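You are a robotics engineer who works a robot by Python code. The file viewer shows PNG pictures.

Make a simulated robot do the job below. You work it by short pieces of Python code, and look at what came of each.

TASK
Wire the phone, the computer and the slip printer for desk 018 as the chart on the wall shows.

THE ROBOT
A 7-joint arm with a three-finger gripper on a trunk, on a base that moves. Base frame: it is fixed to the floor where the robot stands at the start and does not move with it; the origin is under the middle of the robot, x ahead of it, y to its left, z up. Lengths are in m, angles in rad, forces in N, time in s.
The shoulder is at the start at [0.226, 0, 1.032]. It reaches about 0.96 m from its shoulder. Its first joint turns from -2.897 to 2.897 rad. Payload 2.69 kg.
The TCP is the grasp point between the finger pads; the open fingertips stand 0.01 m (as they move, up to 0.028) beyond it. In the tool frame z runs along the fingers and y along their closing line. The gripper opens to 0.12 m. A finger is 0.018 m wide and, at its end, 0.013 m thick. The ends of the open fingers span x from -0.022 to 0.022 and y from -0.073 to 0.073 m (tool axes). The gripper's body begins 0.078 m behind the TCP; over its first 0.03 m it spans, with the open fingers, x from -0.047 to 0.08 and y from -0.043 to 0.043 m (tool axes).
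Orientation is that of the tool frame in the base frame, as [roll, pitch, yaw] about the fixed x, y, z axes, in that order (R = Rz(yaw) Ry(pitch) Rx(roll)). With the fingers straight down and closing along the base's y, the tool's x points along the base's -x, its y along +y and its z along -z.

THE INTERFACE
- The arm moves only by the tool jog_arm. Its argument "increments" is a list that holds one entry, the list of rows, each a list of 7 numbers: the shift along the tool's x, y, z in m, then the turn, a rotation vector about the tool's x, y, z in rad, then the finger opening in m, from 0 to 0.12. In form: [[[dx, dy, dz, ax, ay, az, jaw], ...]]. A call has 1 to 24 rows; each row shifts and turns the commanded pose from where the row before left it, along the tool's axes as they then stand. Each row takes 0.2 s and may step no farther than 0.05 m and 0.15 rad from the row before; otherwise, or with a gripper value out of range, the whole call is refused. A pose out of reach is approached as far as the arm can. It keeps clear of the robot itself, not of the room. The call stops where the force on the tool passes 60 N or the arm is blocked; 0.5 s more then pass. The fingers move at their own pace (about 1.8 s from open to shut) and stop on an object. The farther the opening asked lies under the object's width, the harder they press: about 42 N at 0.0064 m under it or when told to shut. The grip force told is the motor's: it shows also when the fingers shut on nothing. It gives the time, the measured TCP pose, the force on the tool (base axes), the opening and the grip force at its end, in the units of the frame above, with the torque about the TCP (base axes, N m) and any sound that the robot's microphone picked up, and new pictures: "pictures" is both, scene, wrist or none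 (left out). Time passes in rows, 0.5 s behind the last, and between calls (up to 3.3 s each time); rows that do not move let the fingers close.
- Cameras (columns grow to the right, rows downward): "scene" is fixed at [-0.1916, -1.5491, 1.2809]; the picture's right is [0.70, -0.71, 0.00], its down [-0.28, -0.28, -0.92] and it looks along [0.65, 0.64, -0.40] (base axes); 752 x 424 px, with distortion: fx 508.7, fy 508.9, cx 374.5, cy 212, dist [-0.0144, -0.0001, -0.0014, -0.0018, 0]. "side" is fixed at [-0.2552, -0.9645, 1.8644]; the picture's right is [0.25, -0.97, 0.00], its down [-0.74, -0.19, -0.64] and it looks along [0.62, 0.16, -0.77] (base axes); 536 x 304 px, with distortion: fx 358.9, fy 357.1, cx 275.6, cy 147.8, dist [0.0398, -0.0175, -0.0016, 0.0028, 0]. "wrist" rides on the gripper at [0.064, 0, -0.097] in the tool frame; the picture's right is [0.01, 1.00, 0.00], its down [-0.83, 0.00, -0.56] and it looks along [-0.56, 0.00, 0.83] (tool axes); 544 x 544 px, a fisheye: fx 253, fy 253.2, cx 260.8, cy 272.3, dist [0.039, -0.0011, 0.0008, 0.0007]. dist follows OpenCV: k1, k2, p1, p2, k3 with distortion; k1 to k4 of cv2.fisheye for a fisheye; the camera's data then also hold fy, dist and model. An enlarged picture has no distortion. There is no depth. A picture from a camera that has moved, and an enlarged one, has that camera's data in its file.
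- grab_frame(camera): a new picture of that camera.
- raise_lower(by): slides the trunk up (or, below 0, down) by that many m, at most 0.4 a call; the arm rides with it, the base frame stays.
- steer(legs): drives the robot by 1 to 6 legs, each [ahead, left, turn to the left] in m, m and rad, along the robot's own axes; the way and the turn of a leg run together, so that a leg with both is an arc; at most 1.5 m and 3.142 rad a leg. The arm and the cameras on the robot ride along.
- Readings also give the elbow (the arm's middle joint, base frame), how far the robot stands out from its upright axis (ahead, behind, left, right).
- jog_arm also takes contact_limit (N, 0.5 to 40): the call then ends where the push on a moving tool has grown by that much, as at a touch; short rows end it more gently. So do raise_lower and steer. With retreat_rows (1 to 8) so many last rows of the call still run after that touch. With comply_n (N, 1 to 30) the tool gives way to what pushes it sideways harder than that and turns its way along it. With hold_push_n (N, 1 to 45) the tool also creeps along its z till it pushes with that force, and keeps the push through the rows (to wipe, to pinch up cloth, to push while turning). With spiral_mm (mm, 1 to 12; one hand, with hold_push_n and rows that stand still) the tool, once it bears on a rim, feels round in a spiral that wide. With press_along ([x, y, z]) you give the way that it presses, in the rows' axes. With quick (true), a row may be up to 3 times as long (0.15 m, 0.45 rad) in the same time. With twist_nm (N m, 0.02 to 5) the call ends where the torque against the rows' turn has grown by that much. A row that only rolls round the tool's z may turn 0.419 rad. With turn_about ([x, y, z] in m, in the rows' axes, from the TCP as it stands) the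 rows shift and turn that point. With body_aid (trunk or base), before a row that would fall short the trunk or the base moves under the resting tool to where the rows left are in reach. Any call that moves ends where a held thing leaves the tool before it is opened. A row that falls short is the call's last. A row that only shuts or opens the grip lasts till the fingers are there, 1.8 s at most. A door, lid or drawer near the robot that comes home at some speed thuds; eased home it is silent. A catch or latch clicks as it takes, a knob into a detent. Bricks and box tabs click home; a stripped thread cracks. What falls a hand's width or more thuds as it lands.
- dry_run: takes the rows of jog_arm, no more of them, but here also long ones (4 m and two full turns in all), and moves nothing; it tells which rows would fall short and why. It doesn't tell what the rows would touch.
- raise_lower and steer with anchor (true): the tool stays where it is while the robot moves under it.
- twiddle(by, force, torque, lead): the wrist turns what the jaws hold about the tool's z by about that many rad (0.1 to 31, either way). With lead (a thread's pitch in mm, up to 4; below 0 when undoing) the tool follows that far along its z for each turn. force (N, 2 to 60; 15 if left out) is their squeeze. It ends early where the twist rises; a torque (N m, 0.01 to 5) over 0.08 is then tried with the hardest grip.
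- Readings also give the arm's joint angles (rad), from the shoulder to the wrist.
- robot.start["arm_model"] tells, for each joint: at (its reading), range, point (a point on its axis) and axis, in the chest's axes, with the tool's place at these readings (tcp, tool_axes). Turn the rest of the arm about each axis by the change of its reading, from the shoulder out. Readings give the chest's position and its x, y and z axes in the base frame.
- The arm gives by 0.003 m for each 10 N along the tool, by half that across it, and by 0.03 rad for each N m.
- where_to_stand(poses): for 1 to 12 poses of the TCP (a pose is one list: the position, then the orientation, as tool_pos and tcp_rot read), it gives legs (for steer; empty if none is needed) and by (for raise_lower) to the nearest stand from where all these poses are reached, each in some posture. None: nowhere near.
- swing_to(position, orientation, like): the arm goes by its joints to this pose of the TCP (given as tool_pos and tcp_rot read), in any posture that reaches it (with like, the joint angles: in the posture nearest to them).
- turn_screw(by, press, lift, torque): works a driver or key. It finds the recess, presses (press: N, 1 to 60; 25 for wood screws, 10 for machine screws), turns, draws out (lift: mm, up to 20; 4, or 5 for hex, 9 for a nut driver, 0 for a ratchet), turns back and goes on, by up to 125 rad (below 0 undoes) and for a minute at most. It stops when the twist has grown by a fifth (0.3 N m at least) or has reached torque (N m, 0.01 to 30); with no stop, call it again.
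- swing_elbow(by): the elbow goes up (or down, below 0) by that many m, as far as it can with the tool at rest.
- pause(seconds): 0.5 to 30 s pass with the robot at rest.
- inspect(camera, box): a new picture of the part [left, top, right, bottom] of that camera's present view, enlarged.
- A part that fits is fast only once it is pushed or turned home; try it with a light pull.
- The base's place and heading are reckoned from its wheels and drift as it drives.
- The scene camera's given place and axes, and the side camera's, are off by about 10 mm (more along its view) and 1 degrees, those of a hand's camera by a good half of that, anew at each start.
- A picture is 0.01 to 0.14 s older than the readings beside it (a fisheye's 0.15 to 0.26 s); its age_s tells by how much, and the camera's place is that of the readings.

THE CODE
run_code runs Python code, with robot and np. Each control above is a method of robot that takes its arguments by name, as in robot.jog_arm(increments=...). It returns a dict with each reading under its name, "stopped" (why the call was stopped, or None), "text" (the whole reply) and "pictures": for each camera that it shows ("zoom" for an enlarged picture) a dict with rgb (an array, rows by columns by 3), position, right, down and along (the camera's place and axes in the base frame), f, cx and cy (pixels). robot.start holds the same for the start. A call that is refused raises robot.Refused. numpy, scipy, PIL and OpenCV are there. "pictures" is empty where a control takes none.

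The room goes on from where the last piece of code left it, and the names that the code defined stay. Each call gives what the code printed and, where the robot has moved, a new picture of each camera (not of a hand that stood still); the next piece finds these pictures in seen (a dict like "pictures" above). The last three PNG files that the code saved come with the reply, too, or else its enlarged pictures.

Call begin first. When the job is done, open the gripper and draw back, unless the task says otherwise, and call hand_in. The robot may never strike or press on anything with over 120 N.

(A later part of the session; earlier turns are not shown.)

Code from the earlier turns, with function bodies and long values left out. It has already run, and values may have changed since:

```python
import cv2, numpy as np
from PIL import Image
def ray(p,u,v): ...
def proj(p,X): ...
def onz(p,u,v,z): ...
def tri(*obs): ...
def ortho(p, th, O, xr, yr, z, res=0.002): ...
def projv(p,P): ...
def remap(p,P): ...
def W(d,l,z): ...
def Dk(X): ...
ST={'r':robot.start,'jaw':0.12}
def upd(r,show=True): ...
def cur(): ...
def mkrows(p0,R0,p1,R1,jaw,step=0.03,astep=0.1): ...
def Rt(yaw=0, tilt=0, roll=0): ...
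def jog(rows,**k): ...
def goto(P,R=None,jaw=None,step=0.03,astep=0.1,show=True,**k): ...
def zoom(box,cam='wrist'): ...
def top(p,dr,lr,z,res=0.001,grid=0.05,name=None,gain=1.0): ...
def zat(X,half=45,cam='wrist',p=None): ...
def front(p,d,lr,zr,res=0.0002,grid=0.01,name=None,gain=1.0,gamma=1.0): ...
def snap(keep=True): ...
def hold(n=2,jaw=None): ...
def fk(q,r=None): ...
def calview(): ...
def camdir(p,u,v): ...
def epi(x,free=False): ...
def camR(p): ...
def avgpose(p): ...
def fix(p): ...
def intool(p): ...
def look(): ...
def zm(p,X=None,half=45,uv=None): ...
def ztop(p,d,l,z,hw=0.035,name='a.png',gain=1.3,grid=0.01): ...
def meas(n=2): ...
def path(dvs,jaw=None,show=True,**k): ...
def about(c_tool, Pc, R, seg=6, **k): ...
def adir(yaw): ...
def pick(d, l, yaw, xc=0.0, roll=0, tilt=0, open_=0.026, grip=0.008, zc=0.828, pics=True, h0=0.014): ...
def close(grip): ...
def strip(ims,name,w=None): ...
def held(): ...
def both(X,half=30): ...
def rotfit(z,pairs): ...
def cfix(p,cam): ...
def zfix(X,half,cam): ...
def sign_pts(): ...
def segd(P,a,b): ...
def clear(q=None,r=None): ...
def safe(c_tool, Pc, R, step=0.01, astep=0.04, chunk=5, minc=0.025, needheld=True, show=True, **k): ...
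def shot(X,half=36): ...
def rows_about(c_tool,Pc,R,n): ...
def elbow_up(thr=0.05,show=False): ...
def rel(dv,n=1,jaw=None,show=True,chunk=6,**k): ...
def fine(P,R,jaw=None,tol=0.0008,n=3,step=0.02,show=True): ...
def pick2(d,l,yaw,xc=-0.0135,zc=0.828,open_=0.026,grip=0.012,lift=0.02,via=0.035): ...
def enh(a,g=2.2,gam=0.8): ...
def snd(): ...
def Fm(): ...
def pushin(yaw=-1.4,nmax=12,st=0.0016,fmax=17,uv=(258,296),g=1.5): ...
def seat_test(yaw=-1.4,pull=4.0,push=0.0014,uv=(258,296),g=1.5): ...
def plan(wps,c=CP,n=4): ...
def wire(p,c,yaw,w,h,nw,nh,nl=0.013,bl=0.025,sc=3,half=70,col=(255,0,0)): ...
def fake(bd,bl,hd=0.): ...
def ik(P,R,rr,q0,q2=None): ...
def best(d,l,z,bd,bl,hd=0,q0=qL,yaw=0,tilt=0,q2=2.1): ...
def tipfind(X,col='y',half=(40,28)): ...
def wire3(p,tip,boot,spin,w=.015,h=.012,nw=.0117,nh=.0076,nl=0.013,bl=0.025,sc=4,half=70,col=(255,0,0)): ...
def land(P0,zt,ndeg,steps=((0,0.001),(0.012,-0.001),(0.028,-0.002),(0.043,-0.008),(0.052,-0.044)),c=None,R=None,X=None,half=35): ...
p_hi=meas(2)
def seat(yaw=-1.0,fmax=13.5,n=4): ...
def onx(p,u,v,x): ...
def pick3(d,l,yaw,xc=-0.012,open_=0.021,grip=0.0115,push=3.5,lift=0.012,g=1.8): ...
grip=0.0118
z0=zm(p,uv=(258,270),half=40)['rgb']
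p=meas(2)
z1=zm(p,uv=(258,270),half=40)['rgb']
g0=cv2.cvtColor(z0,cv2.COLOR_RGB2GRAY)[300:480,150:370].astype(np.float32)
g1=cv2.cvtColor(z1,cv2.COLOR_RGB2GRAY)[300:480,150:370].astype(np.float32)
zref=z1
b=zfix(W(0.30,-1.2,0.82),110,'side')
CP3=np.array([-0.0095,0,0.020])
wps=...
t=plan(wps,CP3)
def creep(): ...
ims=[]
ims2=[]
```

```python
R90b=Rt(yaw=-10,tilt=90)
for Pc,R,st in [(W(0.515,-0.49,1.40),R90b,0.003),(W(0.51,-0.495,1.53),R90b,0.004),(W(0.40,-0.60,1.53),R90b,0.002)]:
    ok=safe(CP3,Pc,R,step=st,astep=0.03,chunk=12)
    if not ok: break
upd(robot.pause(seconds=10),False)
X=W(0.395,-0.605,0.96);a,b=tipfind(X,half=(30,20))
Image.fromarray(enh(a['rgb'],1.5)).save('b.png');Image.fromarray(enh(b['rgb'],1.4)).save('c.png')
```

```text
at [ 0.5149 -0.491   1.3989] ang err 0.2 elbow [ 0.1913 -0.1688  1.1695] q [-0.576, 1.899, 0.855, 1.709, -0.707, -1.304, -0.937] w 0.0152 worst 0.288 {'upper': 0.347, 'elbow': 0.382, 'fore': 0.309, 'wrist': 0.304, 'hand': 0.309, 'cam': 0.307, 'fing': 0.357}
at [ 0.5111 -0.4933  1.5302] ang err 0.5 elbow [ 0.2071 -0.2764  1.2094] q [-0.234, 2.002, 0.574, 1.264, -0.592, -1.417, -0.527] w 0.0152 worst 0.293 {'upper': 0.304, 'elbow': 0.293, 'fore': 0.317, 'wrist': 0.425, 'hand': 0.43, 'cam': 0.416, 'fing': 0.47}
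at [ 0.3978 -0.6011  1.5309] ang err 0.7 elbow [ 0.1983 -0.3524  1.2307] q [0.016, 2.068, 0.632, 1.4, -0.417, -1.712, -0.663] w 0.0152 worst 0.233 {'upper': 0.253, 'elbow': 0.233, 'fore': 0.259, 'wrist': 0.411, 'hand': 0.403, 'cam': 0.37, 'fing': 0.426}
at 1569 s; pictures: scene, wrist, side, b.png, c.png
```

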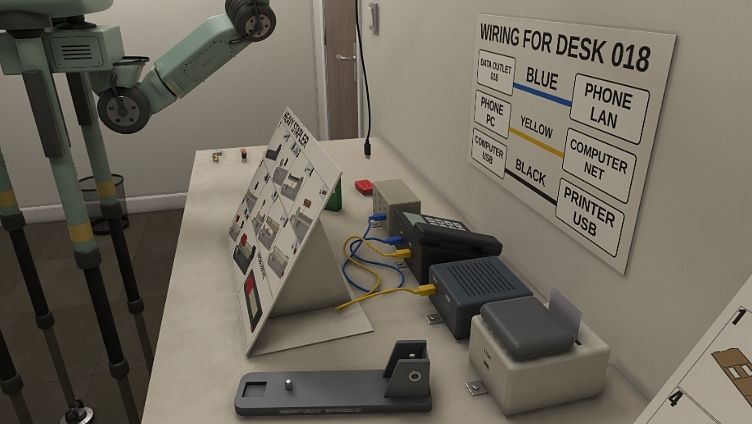

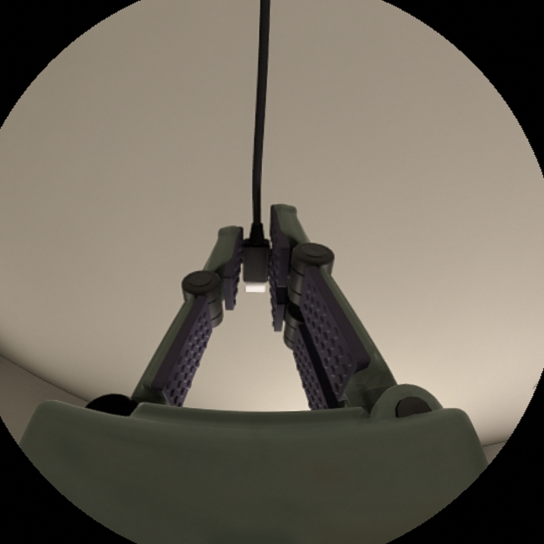

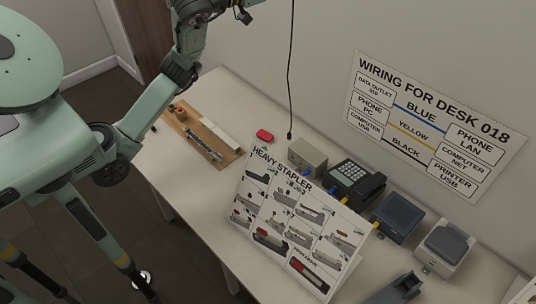

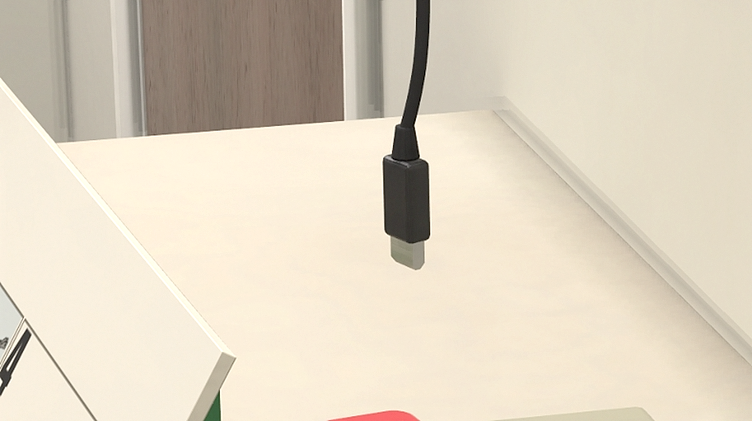

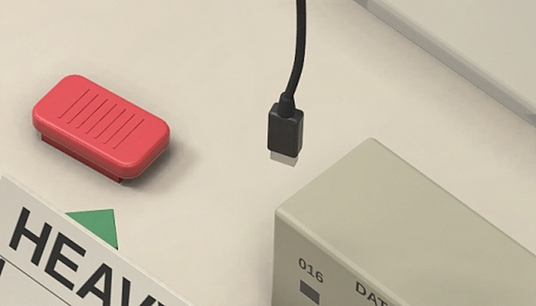

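```python
T_,e=tri((a,407,267),(b,284,162));print(Dk(T_),e,Dk(cur()[0]+cur()[1]@CP3))
B_,e=tri((a,405,125),(b,287,94));print(Dk(B_),e)
a['rgb']=enh(a['rgb'],1.8);b['rgb']=enh(b['rgb'],1.8)
kw=dict(w=0.014,h=0.0085,nw=0.011,nh=0.0045,nl=0.0095,bl=0.025)
strip([wire3(a,Dk(T_),Dk(B_),s,half=80,sc=3,**kw) for s in (10,20,30)],'a.png',480)
strip([wire3(b,Dk(T_),Dk(B_),s,half=45,sc=5,**kw) for s in (10,20,30)],'b.png',480)
```

```text
[ 0.406  -0.6039  0.9409] [0.0011, 0.0011] [ 0.3979 -0.6012  1.5308]
[ 0.4059 -0.6039  0.9858] [0.0013, 0.0013]
at 1569 s; pictures: a.png, b.png
```

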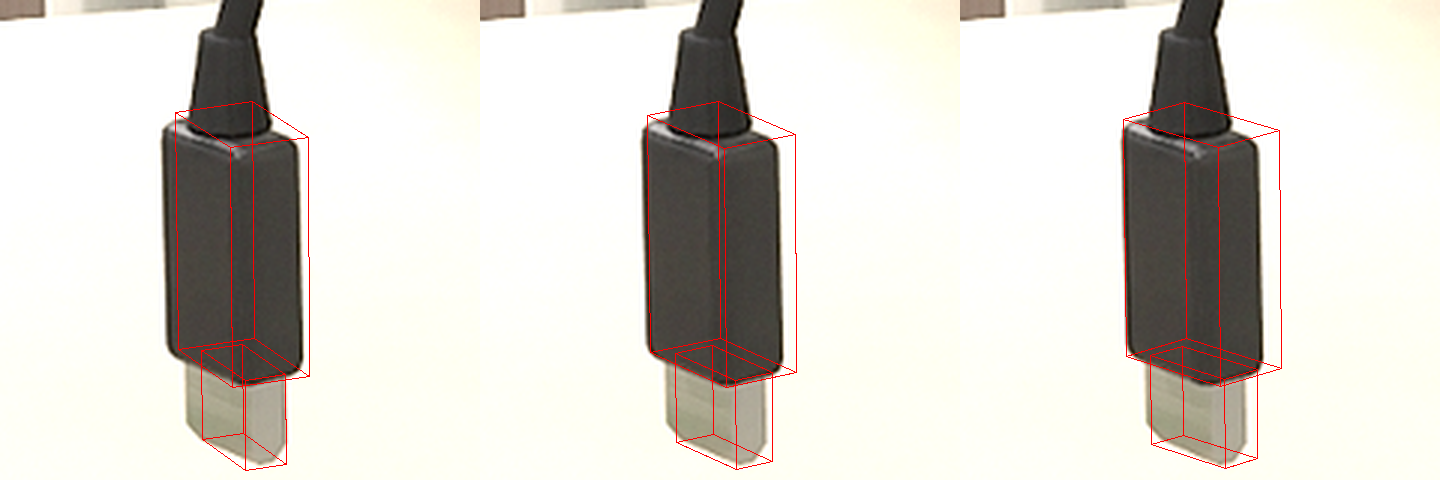

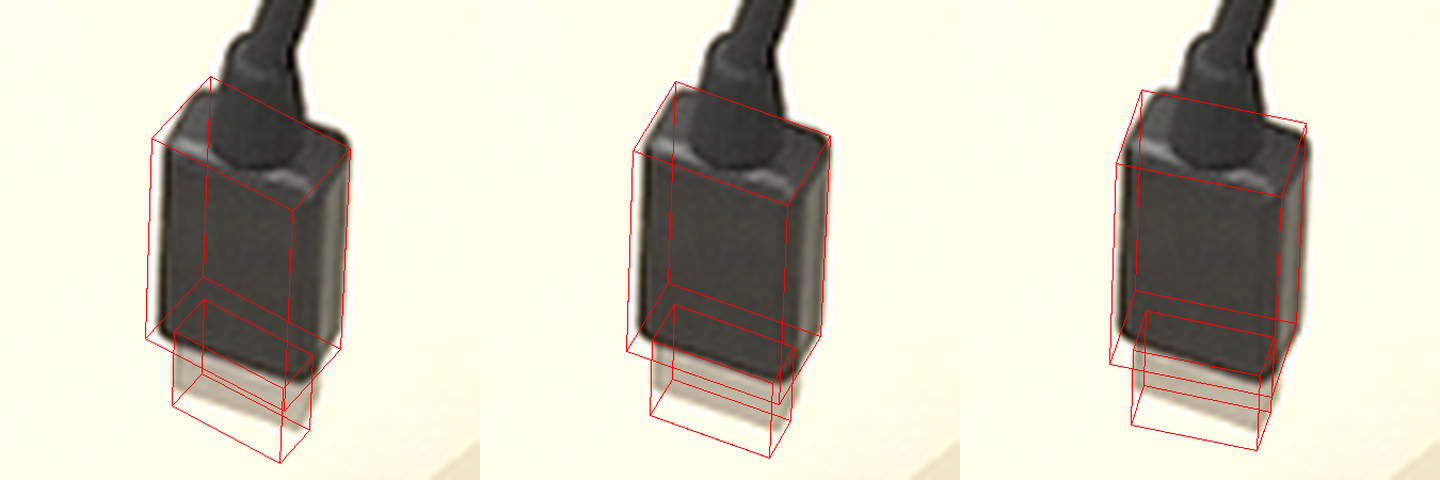

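```python
ok=safe(CP3,W(0.393,-0.603,1.50),R90b,step=0.002,astep=0.03,chunk=12)
ok=safe(CP3,W(0.393,-0.603,1.402),R90b,step=0.003,astep=0.03,chunk=12)
upd(robot.pause(seconds=6),False)
land((0.393,-0.603),1.389,200,steps=((0,0.003),(0.002,-0.001),(0.016,-0.004),(0.034,-0.012),(0.046,-0.046)),c=CP3,R=R90b,X=W(0.385,-0.61,0.825),half=25)
Image.fromarray(enh(zfix(W(0.375,-0.61,0.815),30,'scene')['rgb'],1.4)).save('b.png')
```

```text
at [ 0.3925 -0.6032  1.5005] ang err 0.3 elbow [ 0.2116 -0.3514  1.2073] q [-0.005, 2.0, 0.632, 1.524, -0.407, -1.756, -0.698] w 0.0152 worst 0.226 {'upper': 0.247, 'elbow': 0.226, 'fore': 0.25, 'wrist': 0.383, 'hand': 0.373, 'cam': 0.339, 'fing': 0.395}
at [ 0.3924 -0.6026  1.4003] ang err 0.4 elbow [ 0.2409 -0.3209  1.1364] q [-0.084, 1.787, 0.681, 1.845, -0.356, -1.824, -0.801] w 0.0152 worst 0.216 {'upper': 0.243, 'elbow': 0.222, 'fore': 0.216, 'wrist': 0.288, 'hand': 0.274, 'cam': 0.24, 'fing': 0.297}
at 1600 s; pictures: scene, wrist, side, a.png, b.png
```

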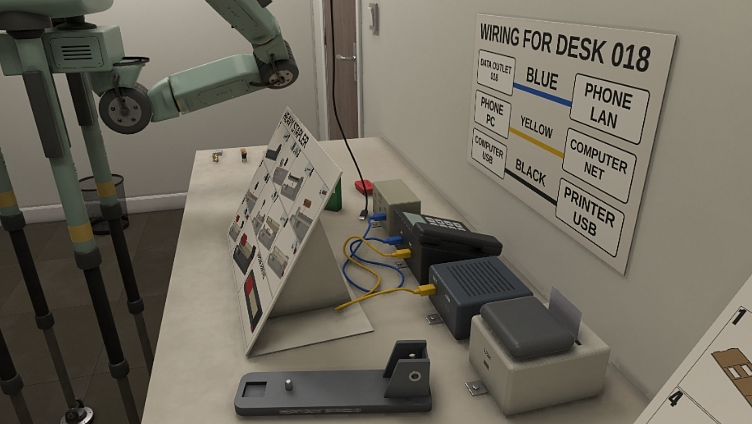

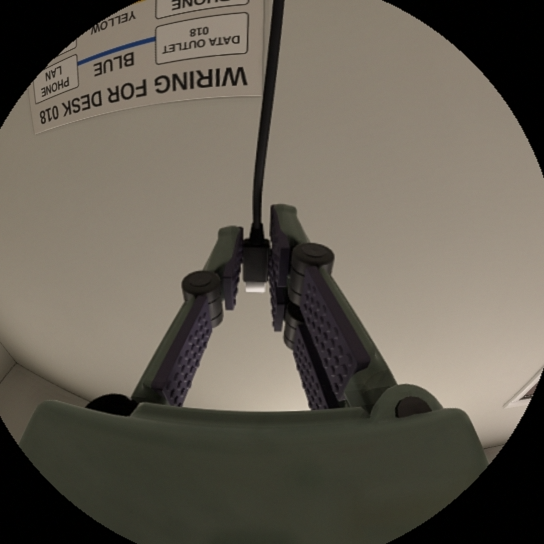

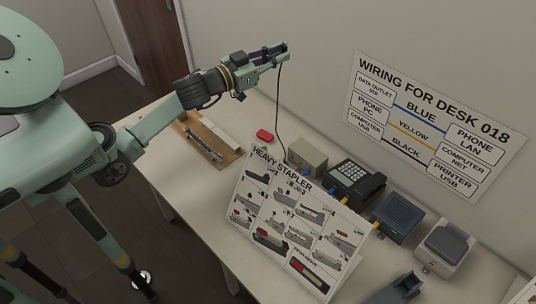

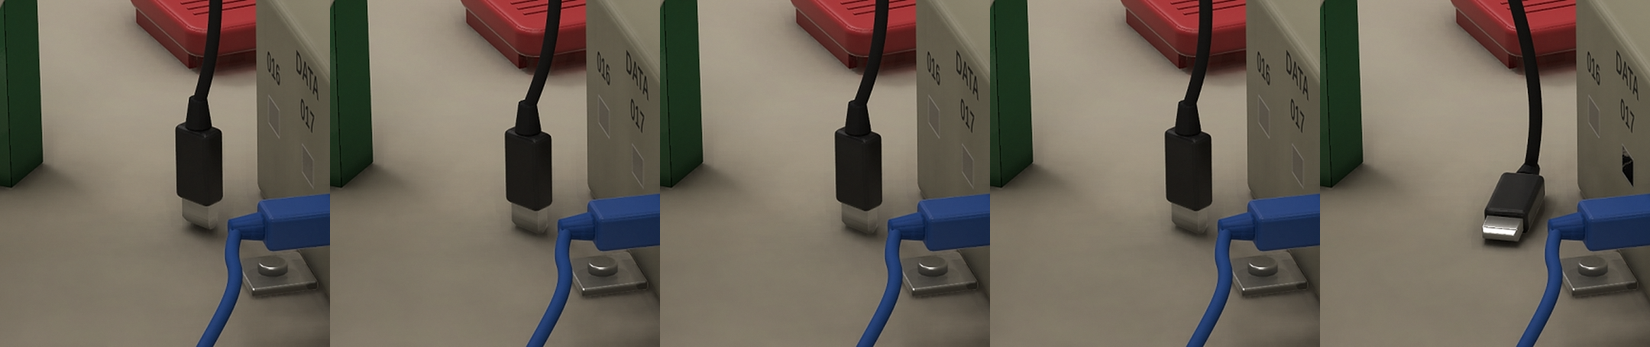

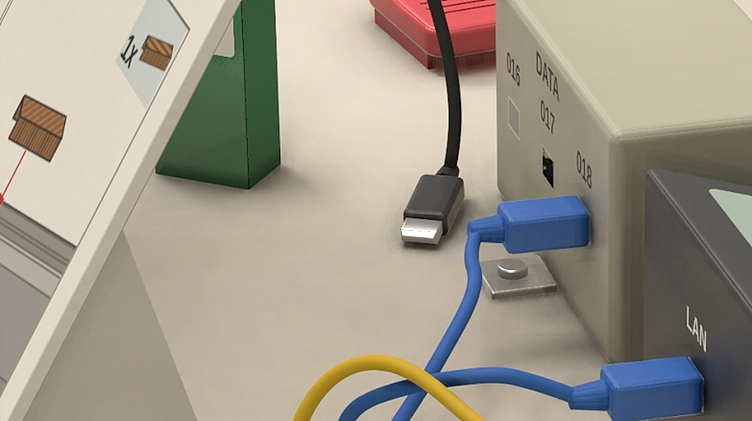

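```python
for Pc,st in [(W(0.385,-0.60,1.37),0.003),(W(0.385,-0.595,1.405),0.002),(W(0.365,-0.592,1.405),0.002)]:
    ok=safe(CP3,Pc,R90b,step=st,astep=0.03,chunk=12,show=False)
upd(robot.pause(seconds=8),False)
X=W(0.37,-0.595,0.84);a,b=tipfind(X,half=(30,20))
Image.fromarray(enh(a['rgb'],1.6)).save('b.png');Image.fromarray(enh(b['rgb'],1.4)).save('c.png')
```

```text
at 1620 s; pictures: scene, wrist, side, b.png, c.png
```

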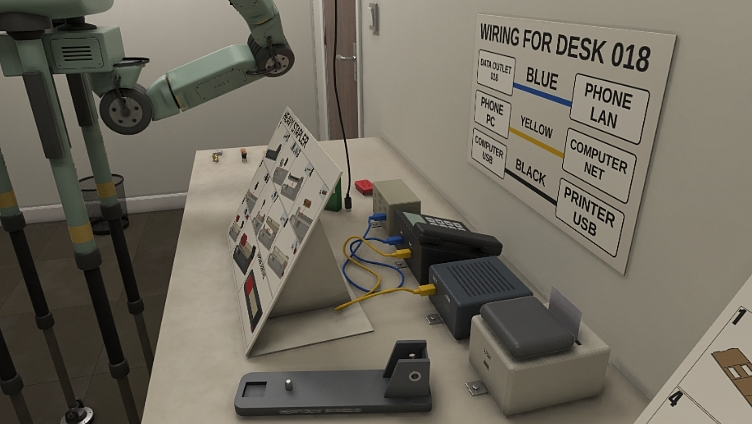

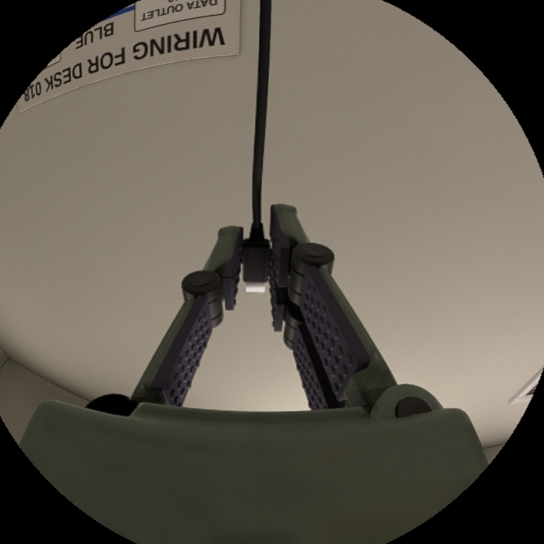

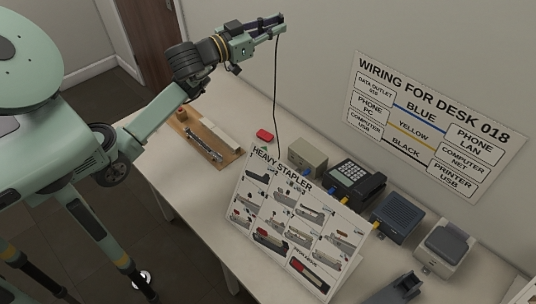

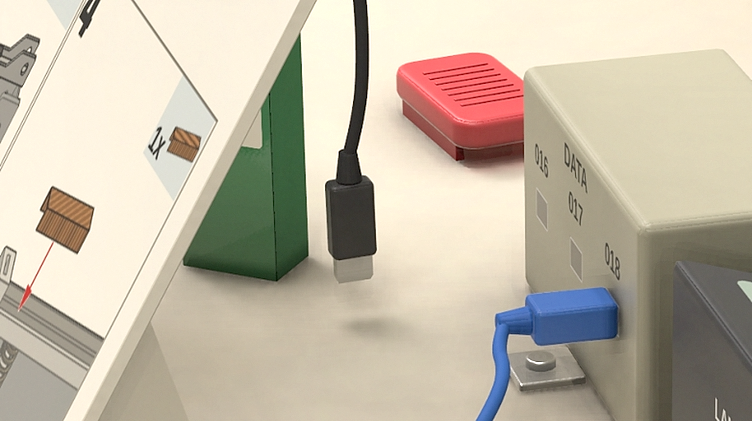

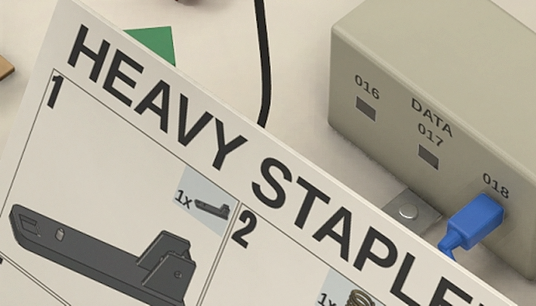

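```python
ok=safe(CP3,W(0.358,-0.588,1.40),R90b,step=0.001,astep=0.03,chunk=12,show=False);upd(robot.pause(seconds=3),False)
land((0.358,-0.588),1.390,270,steps=((0,0.0),(0.02,-0.001),(0.04,-0.003),(0.06,-0.009)),c=CP3,R=R90b,X=W(0.37,-0.61,0.825),half=25)
```

```text
at 1635 s; pictures: scene, wrist, side, a.png
```

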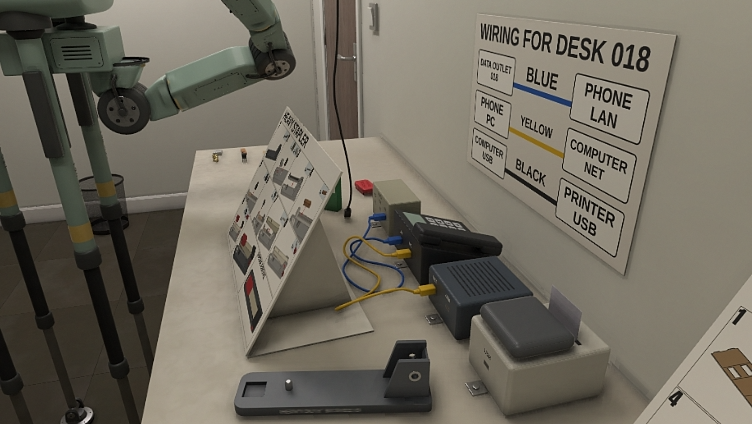

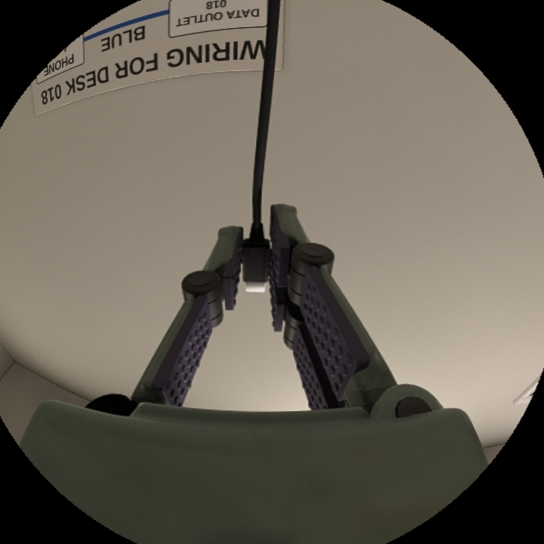

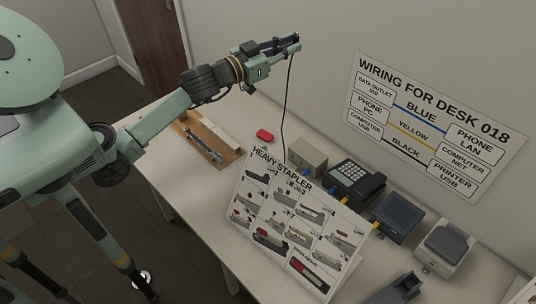

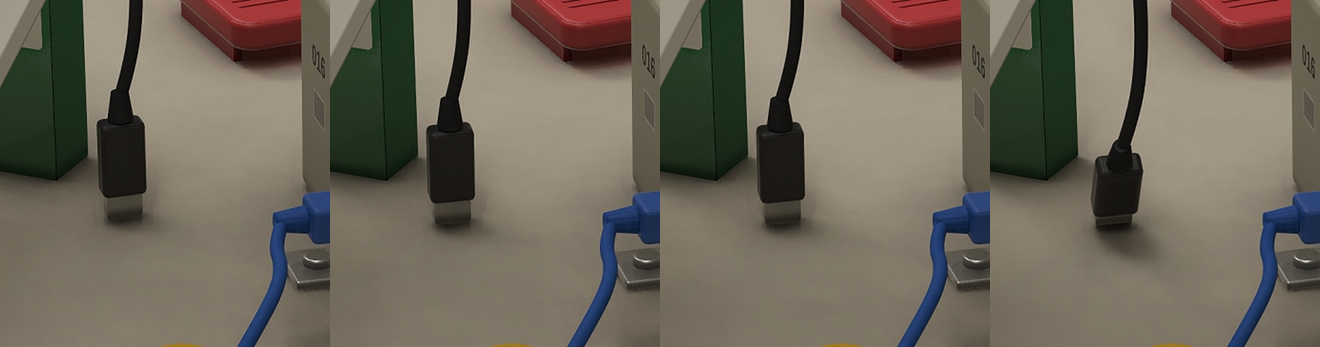

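```python
ims=[]
for Pc,R in [(W(0.355,-0.66,1.345),R90b),(W(0.345,-0.72,1.30),Rt(yaw=-10,tilt=75))]:
    ok=safe(CP3,Pc,R,step=0.004,astep=0.03,chunk=8);hold(3)
    ims.append(enh(shot(W(0.36,-0.63,0.83),35),1.4))
for k in range(2):
    r=upd(robot.steer(legs=[[0,-0.18,0]],anchor=True));print(Dk([*r['robot x, y, heading'][:2],0]),r['robot x, y, heading'],held(),clear())
    if r['stopped'] or not held() or min(clear().values())<0.05: break
ims.append(enh(shot(W(0.36,-0.63,0.83),35),1.4));strip(ims,'a.png',450)
```

```text
at [ 0.3533 -0.6605  1.3453] ang err 0.3 elbow [ 0.2442 -0.3637  1.1206] q [0.017, 1.756, 0.833, 1.941, -0.26, -1.934, -0.939] w 0.0152 worst 0.166 {'upper': 0.204, 'elbow': 0.182, 'fore': 0.166, 'wrist': 0.247, 'hand': 0.217, 'cam': 0.183, 'fing': 0.237}
at [ 0.3453 -0.7197  1.3014] ang err 0.3 elbow [ 0.2251 -0.4034  1.16  ] q [0.138, 1.869, 0.922, 1.744, -0.525, -2.011, -1.086] w 0.0152 worst 0.151 {'upper': 0.175, 'elbow': 0.153, 'fore': 0.158, 'wrist': 0.27, 'hand': 0.2, 'cam': 0.175, 'fing': 0.207}
t 1649.1 stop None desk [ 0.3238 -0.7164  1.2961] F [-1.0463  0.188  -0.5   ] w 0.0152 ff 14.5
[-0.3314 -0.5105  0.    ] [-0.044, -0.3439, -0.537] True {'upper': 0.15, 'elbow': 0.136, 'fore': 0.143, 'wrist': 0.268, 'hand': 0.198, 'cam': 0.173, 'fing': 0.206}
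t 1653.3 stop None desk [ 0.3227 -0.7163  1.2949] F [ 0.8406 -0.4282 -0.6   ] w 0.0152 ff 15.1
[-0.3279 -0.6933  0.    ] [-0.1351, -0.5024, -0.538] True {'upper': 0.078, 'elbow': 0.066, 'fore': 0.083, 'wrist': 0.269, 'hand': 0.199, 'cam': 0.174, 'fing': 0.207}
at 1653 s; pictures: scene, wrist, side, a.png
```

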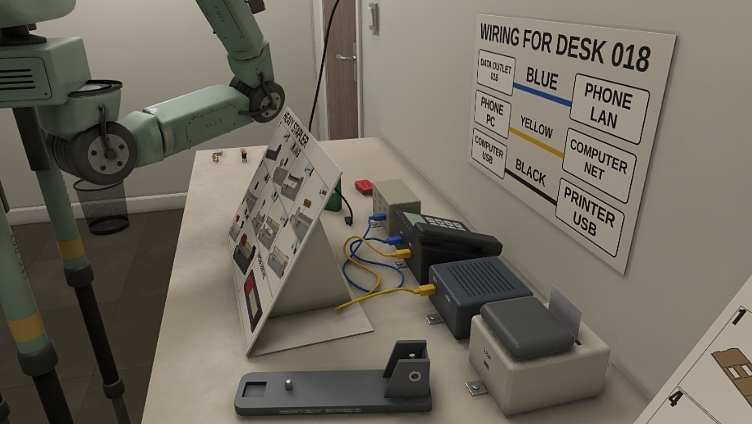

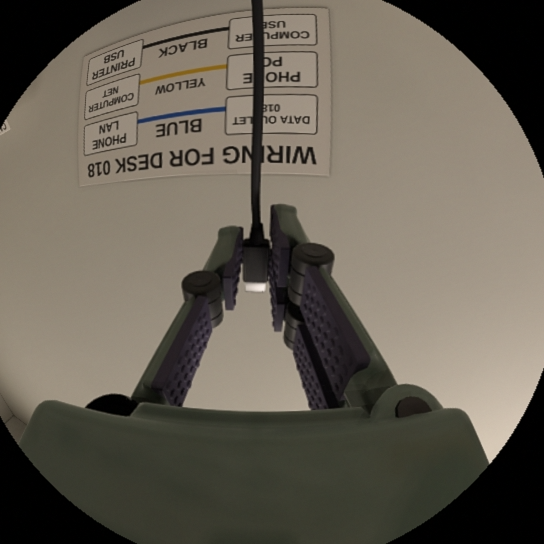

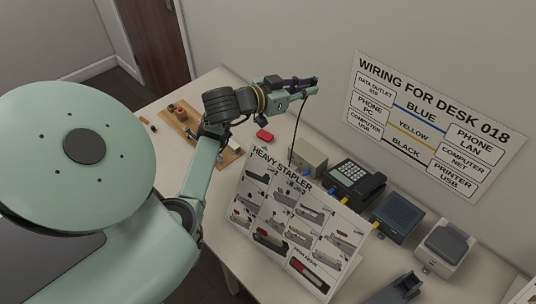

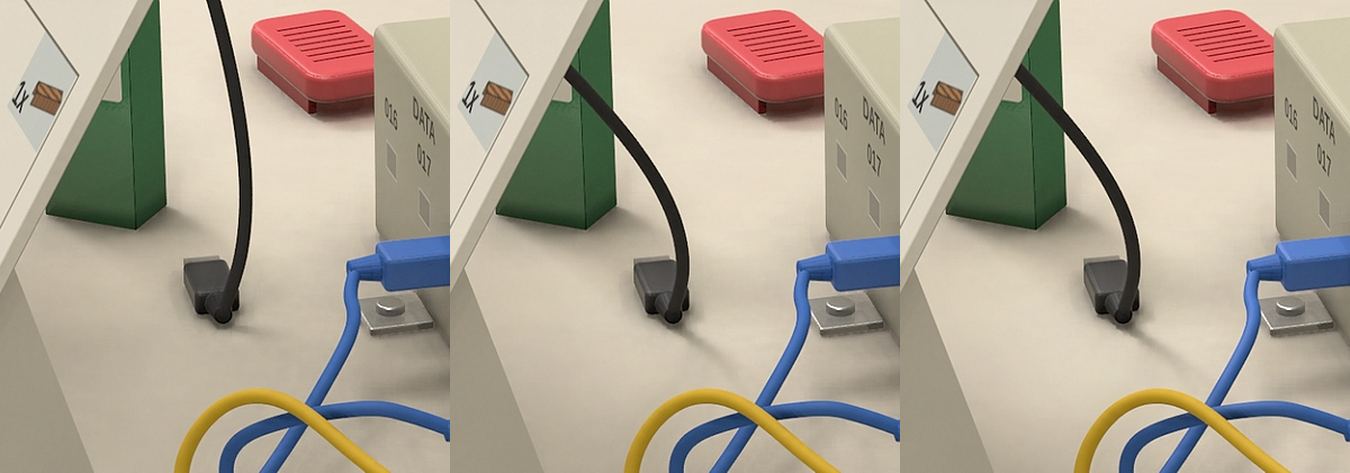

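```python
print(Dk(ST['r']['elbow']),ST['r']['joint angles'])
r=upd(robot.swing_elbow(by=0.08));print(Dk(r['elbow']),r['joint angles'],clear())
wps=[(W(0.37,-0.85,1.235),Rt(tilt=52)),(W(0.385,-0.96,1.13),Rt(tilt=20)),(W(0.40,-1.03,1.03),Rt(tilt=0)),(W(0.40,-1.036,0.90),Rt(tilt=0))]
t=plan(wps,CP3);print(t)
ims=[]
if 'every row' in t:
  for Pc,R in wps[:2]:
    ok=safe(CP3,Pc,R,step=0.007,astep=0.035,chunk=5)
    ims.append(enh(shot(W(0.36,-0.72,0.86),85),1.3))
    if not ok: break
  strip(ims,'a.png',520)
```

```text
[ 0.1919 -0.4771  1.0662] [-0.656, 1.573, 0.335, 2.224, -0.99, -1.981, -0.752]
t 1654.8 stop None desk [ 0.3231 -0.7161  1.2945] F [-0.2914 -0.2917 -1.2   ] w 0.0152 ff 14.7
[ 0.0481 -0.3831  1.1509] [-1.162, 1.819, 0.555, 2.222, -1.312, -1.468, -0.983] {'upper': 0.207, 'elbow': 0.236, 'fore': 0.219, 'wrist': 0.268, 'hand': 0.199, 'cam': 0.173, 'fing': 0.207}
every row is in reach
at [ 0.372  -0.8502  1.2358] ang err 0.2 elbow [ 0.1482 -0.524   1.2346] q [-0.672, 2.094, 0.859, 1.925, -1.417, -1.817, -1.297] w 0.0152 worst 0.14 {'upper': 0.152, 'elbow': 0.14, 'fore': 0.166, 'wrist': 0.276, 'hand': 0.175, 'cam': 0.165, 'fing': 0.159}
at [ 0.3836 -0.9604  1.1283] ang err 0.5 elbow [ 0.2137 -0.6431  1.2065] q [-0.244, 2.032, 1.15, 1.489, -1.663, -1.911, -1.3] w 0.0152 worst 0.074 {'upper': 0.092, 'elbow': 0.074, 'fore': 0.1, 'wrist': 0.242, 'hand': 0.119, 'cam': 0.127, 'fing': 0.087}
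at 1668 s; pictures: scene, wrist, side, a.png
```

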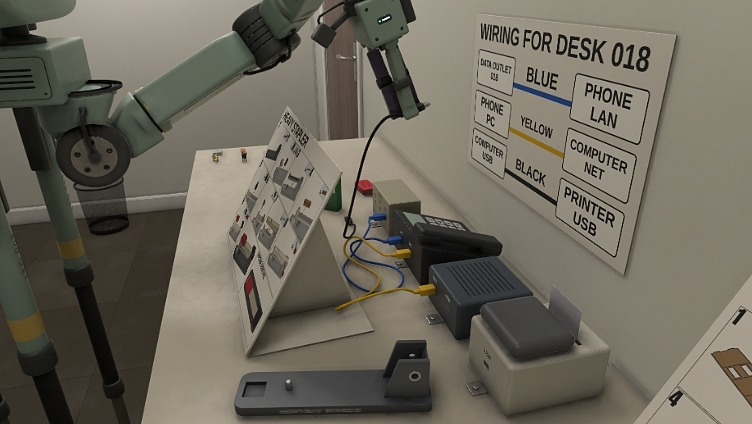

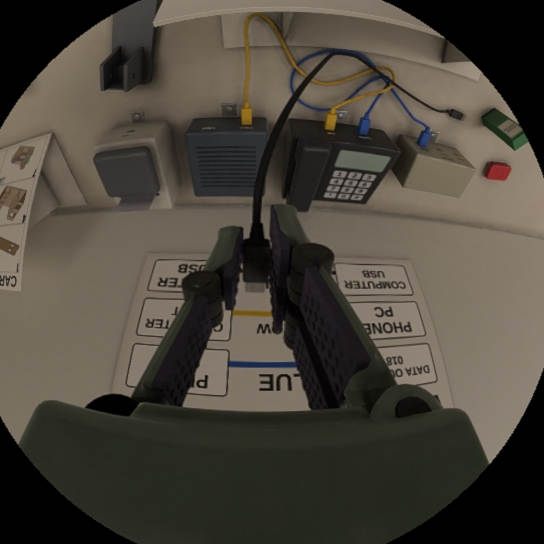

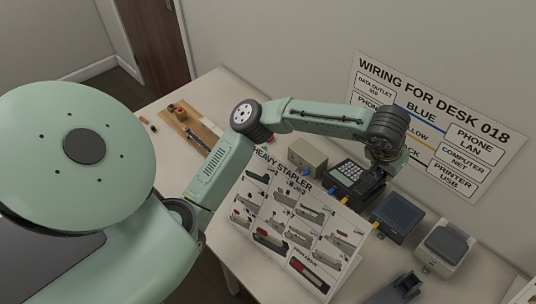

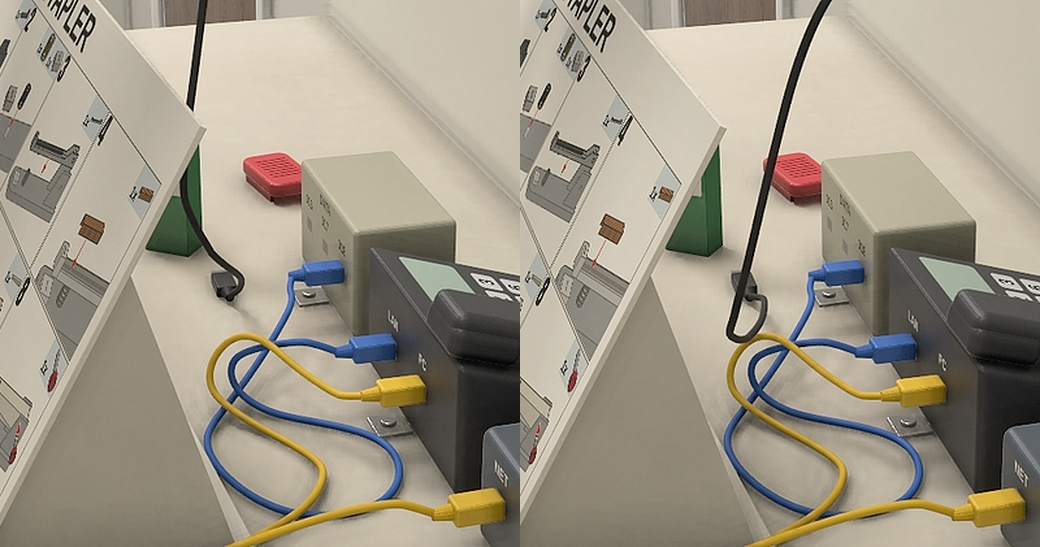

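```python
ims=[]
for Pc,R in wps[2:]:
    ok=safe(CP3,Pc,R,step=0.008,astep=0.035,chunk=4,minc=0.018)
    ims.append(enh(shot(W(0.36,-0.78,0.86),90),1.3))
    if not ok: break
if ok:
    p=fine(W(0.378,-1.036,0.893),Rt(yaw=-0.5),step=0.008,n=1)
    p=fine(W(0.378,-1.036,0.859),Rt(yaw=-0.5),step=0.008);print(clear())
    ims.append(enh(shot(W(0.36,-0.78,0.86),90),1.3))
    zz=zm(p,uv=(258,296),half=32);Image.fromarray(enh(zz['rgb'],2.2)).save('b.png')
strip(ims,'a.png',480)
```

```text
at [ 0.3993 -1.0298  1.0334] ang err 0.4 elbow [ 0.2054 -0.7261  1.2207] q [0.01, 2.142, 1.724, 1.105, -2.147, -1.7, -1.096] w 0.0152 worst 0.045 {'upper': 0.112, 'elbow': 0.095, 'fore': 0.121, 'wrist': 0.194, 'hand': 0.085, 'cam': 0.08, 'fing': 0.083}
at [ 0.3976 -1.0374  0.8982] ang err 0.4 elbow [ 0.2053 -0.7324  1.2159] q [0.042, 2.152, 2.066, 1.307, -2.29, -1.333, -1.101] w 0.0152 worst 0.03 {'upper': 0.107, 'elbow': 0.089, 'fore': 0.08, 'wrist': 0.089, 'hand': 0.063, 'cam': 0.046, 'fing': 0.1}
fine [ 0.3791 -1.0368  0.8935] err [-1.1271  0.8463 -0.4964] [-0.075  -0.0984 -0.164 ] F [ 0.0874  0.0292 -0.09  ] w 0.0152 ('cam', 0.05)
fine [ 0.3781 -1.0353  0.8586] err [-0.1425 -0.7452  0.4393] [-0.0965 -0.0118  0.1111] F [-0.1802  0.1251  0.52  ] w 0.0152 ('fore', 0.041)
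{'upper': 0.089, 'elbow': 0.071, 'fore': 0.041, 'wrist': 0.052, 'hand': 0.053, 'cam': 0.066, 'fing': 0.095}
at 1690 s; pictures: scene, wrist, side, b.png, a.png
```

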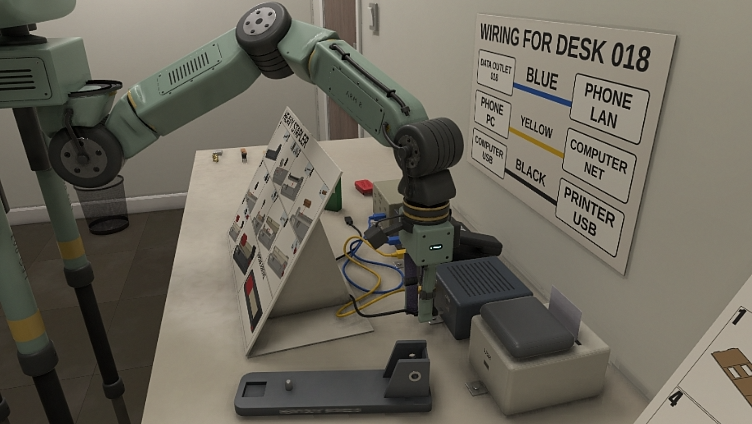

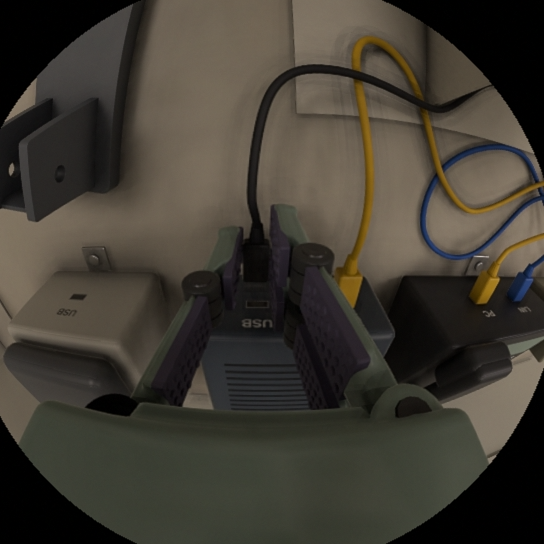

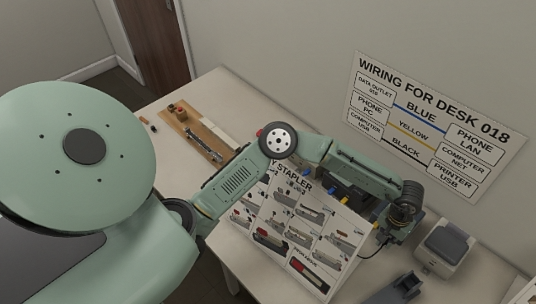

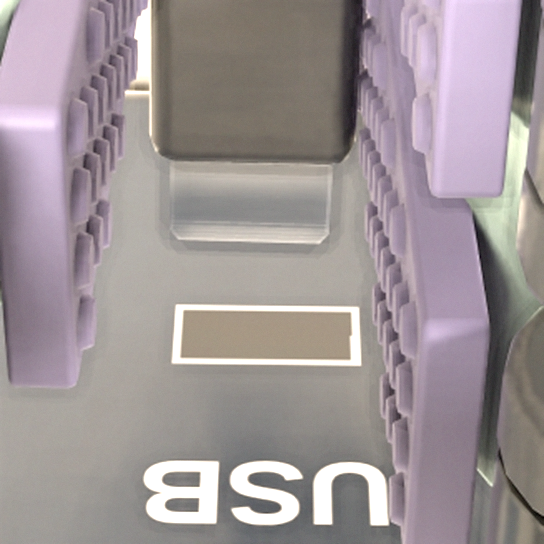

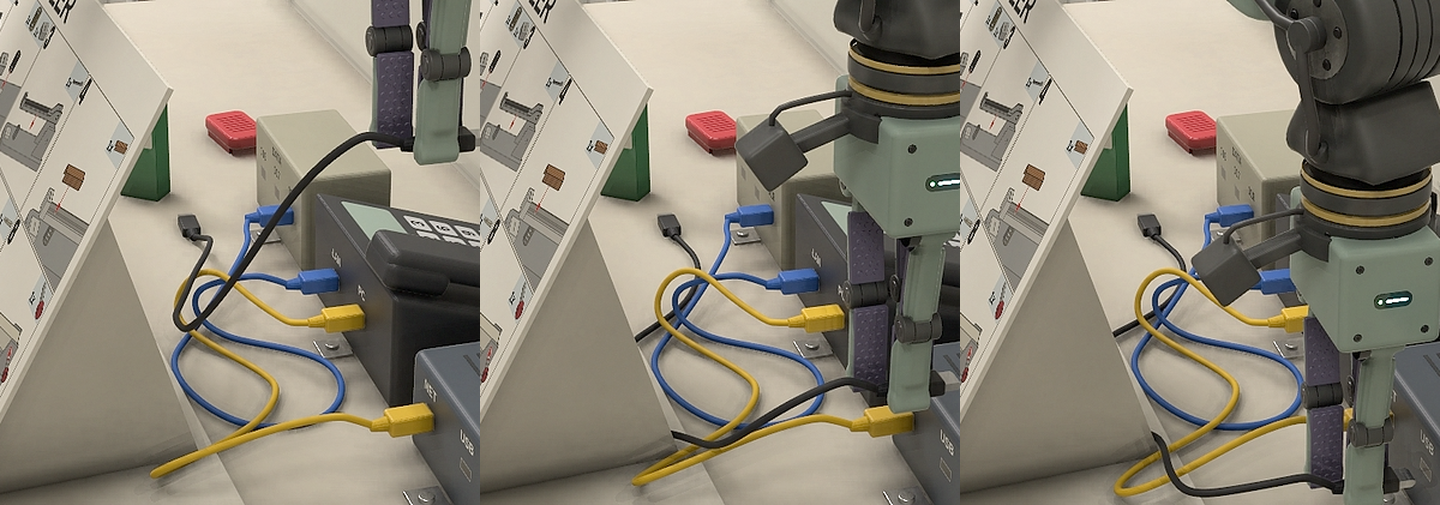

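```python
p=fine(W(0.383,-1.0341,0.861),Rt(yaw=-0.5),step=0.004,tol=0.0006)
zz=zm(p,uv=(258,296),half=32);Image.fromarray(enh(zz['rgb'],2.0)).save('a.png')
Image.fromarray(enh(zfix(W(0.41,-1.035,0.84),20,'scene')['rgb'],1.8)).save('b.png')
```

```text
fine [ 0.3833 -1.0338  0.8611] err [-0.3082 -0.3361 -0.1257] [-0.0818  0.0745  0.1136] F [ 0.2436 -0.0753 -0.13  ] w 0.0152 ('fore', 0.045)
at 1694 s; pictures: scene, wrist, side, a.png, b.png
```

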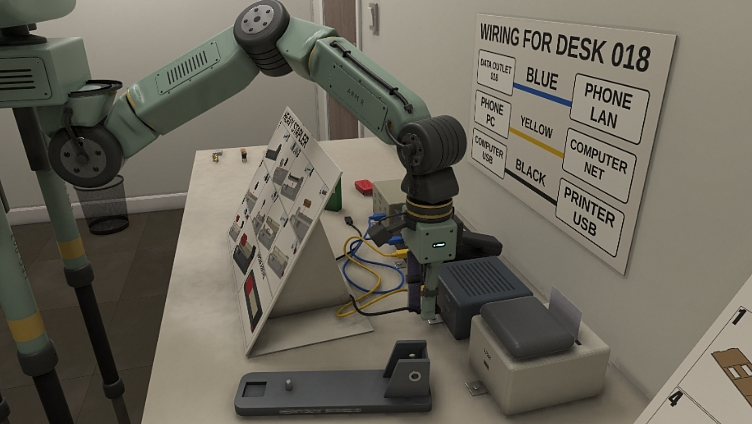

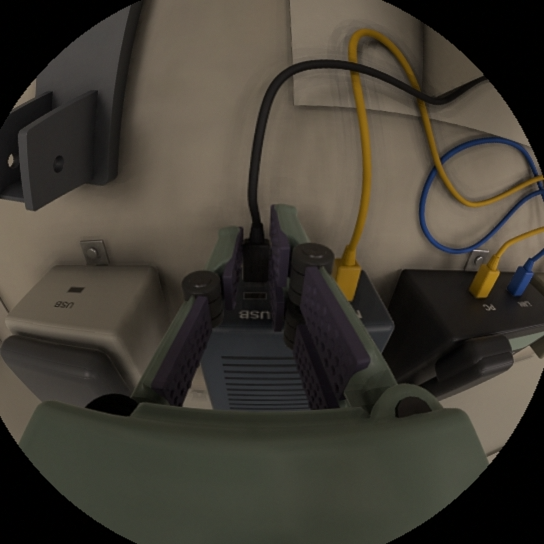

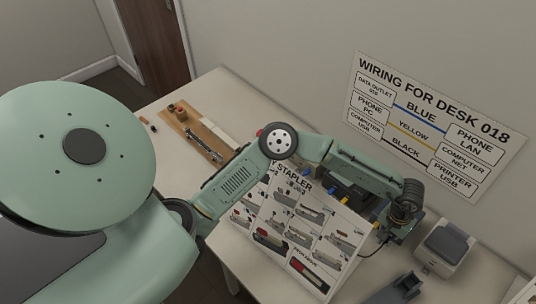

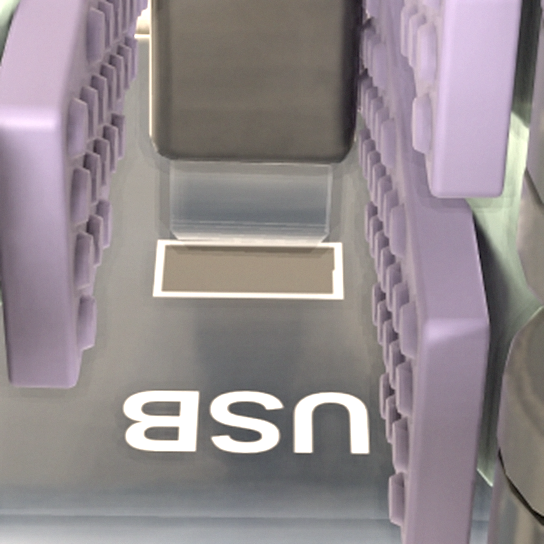

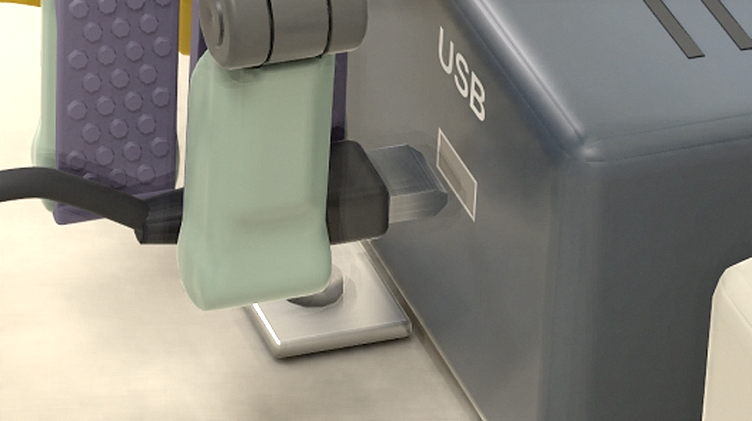

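```python
r=rel([0.003,0,0],3,contact_limit=3);p=meas(3);upd(ST['r'])
z1=zm(p,uv=(258,296),half=32);s1=shot(W(0.413,-1.035,0.84),18)
elbow_up(0.04)
r=rel([0.003,0,0],3,contact_limit=3);p=meas(3);upd(ST['r'])
z2=zm(p,uv=(258,296),half=32);s2=shot(W(0.413,-1.035,0.84),18)
strip([enh(z1['rgb'],2.0),enh(z2['rgb'],2.0)],'a.png',544);strip([enh(s1,1.8),enh(s2,1.8)],'b.png',500)
```

```text
t 1694.6 stop None desk [ 0.3855 -1.0338  0.8609] F [ 0.6688  0.0519 -0.9   ] w 0.0152 ff 14.9
   clear ('fore', 0.043)
t 1695.4 stop None desk [ 0.3857 -1.0338  0.8606] F [ 0.6004 -0.2226 -0.7   ] w 0.0152 ff 15.0
t 1696.4 stop None desk [ 0.3881 -1.0337  0.8606] F [-2.3493 -0.3616 -1.7   ] w 0.0152 ff 14.0
   clear ('fore', 0.039)
t 1697.0 stop None desk [ 0.3882 -1.0336  0.8606] F [-1.7835 -0.1383 -0.8   ] w 0.0152 ff 14.5
at 1697 s; pictures: scene, wrist, side, a.png, b.png
```

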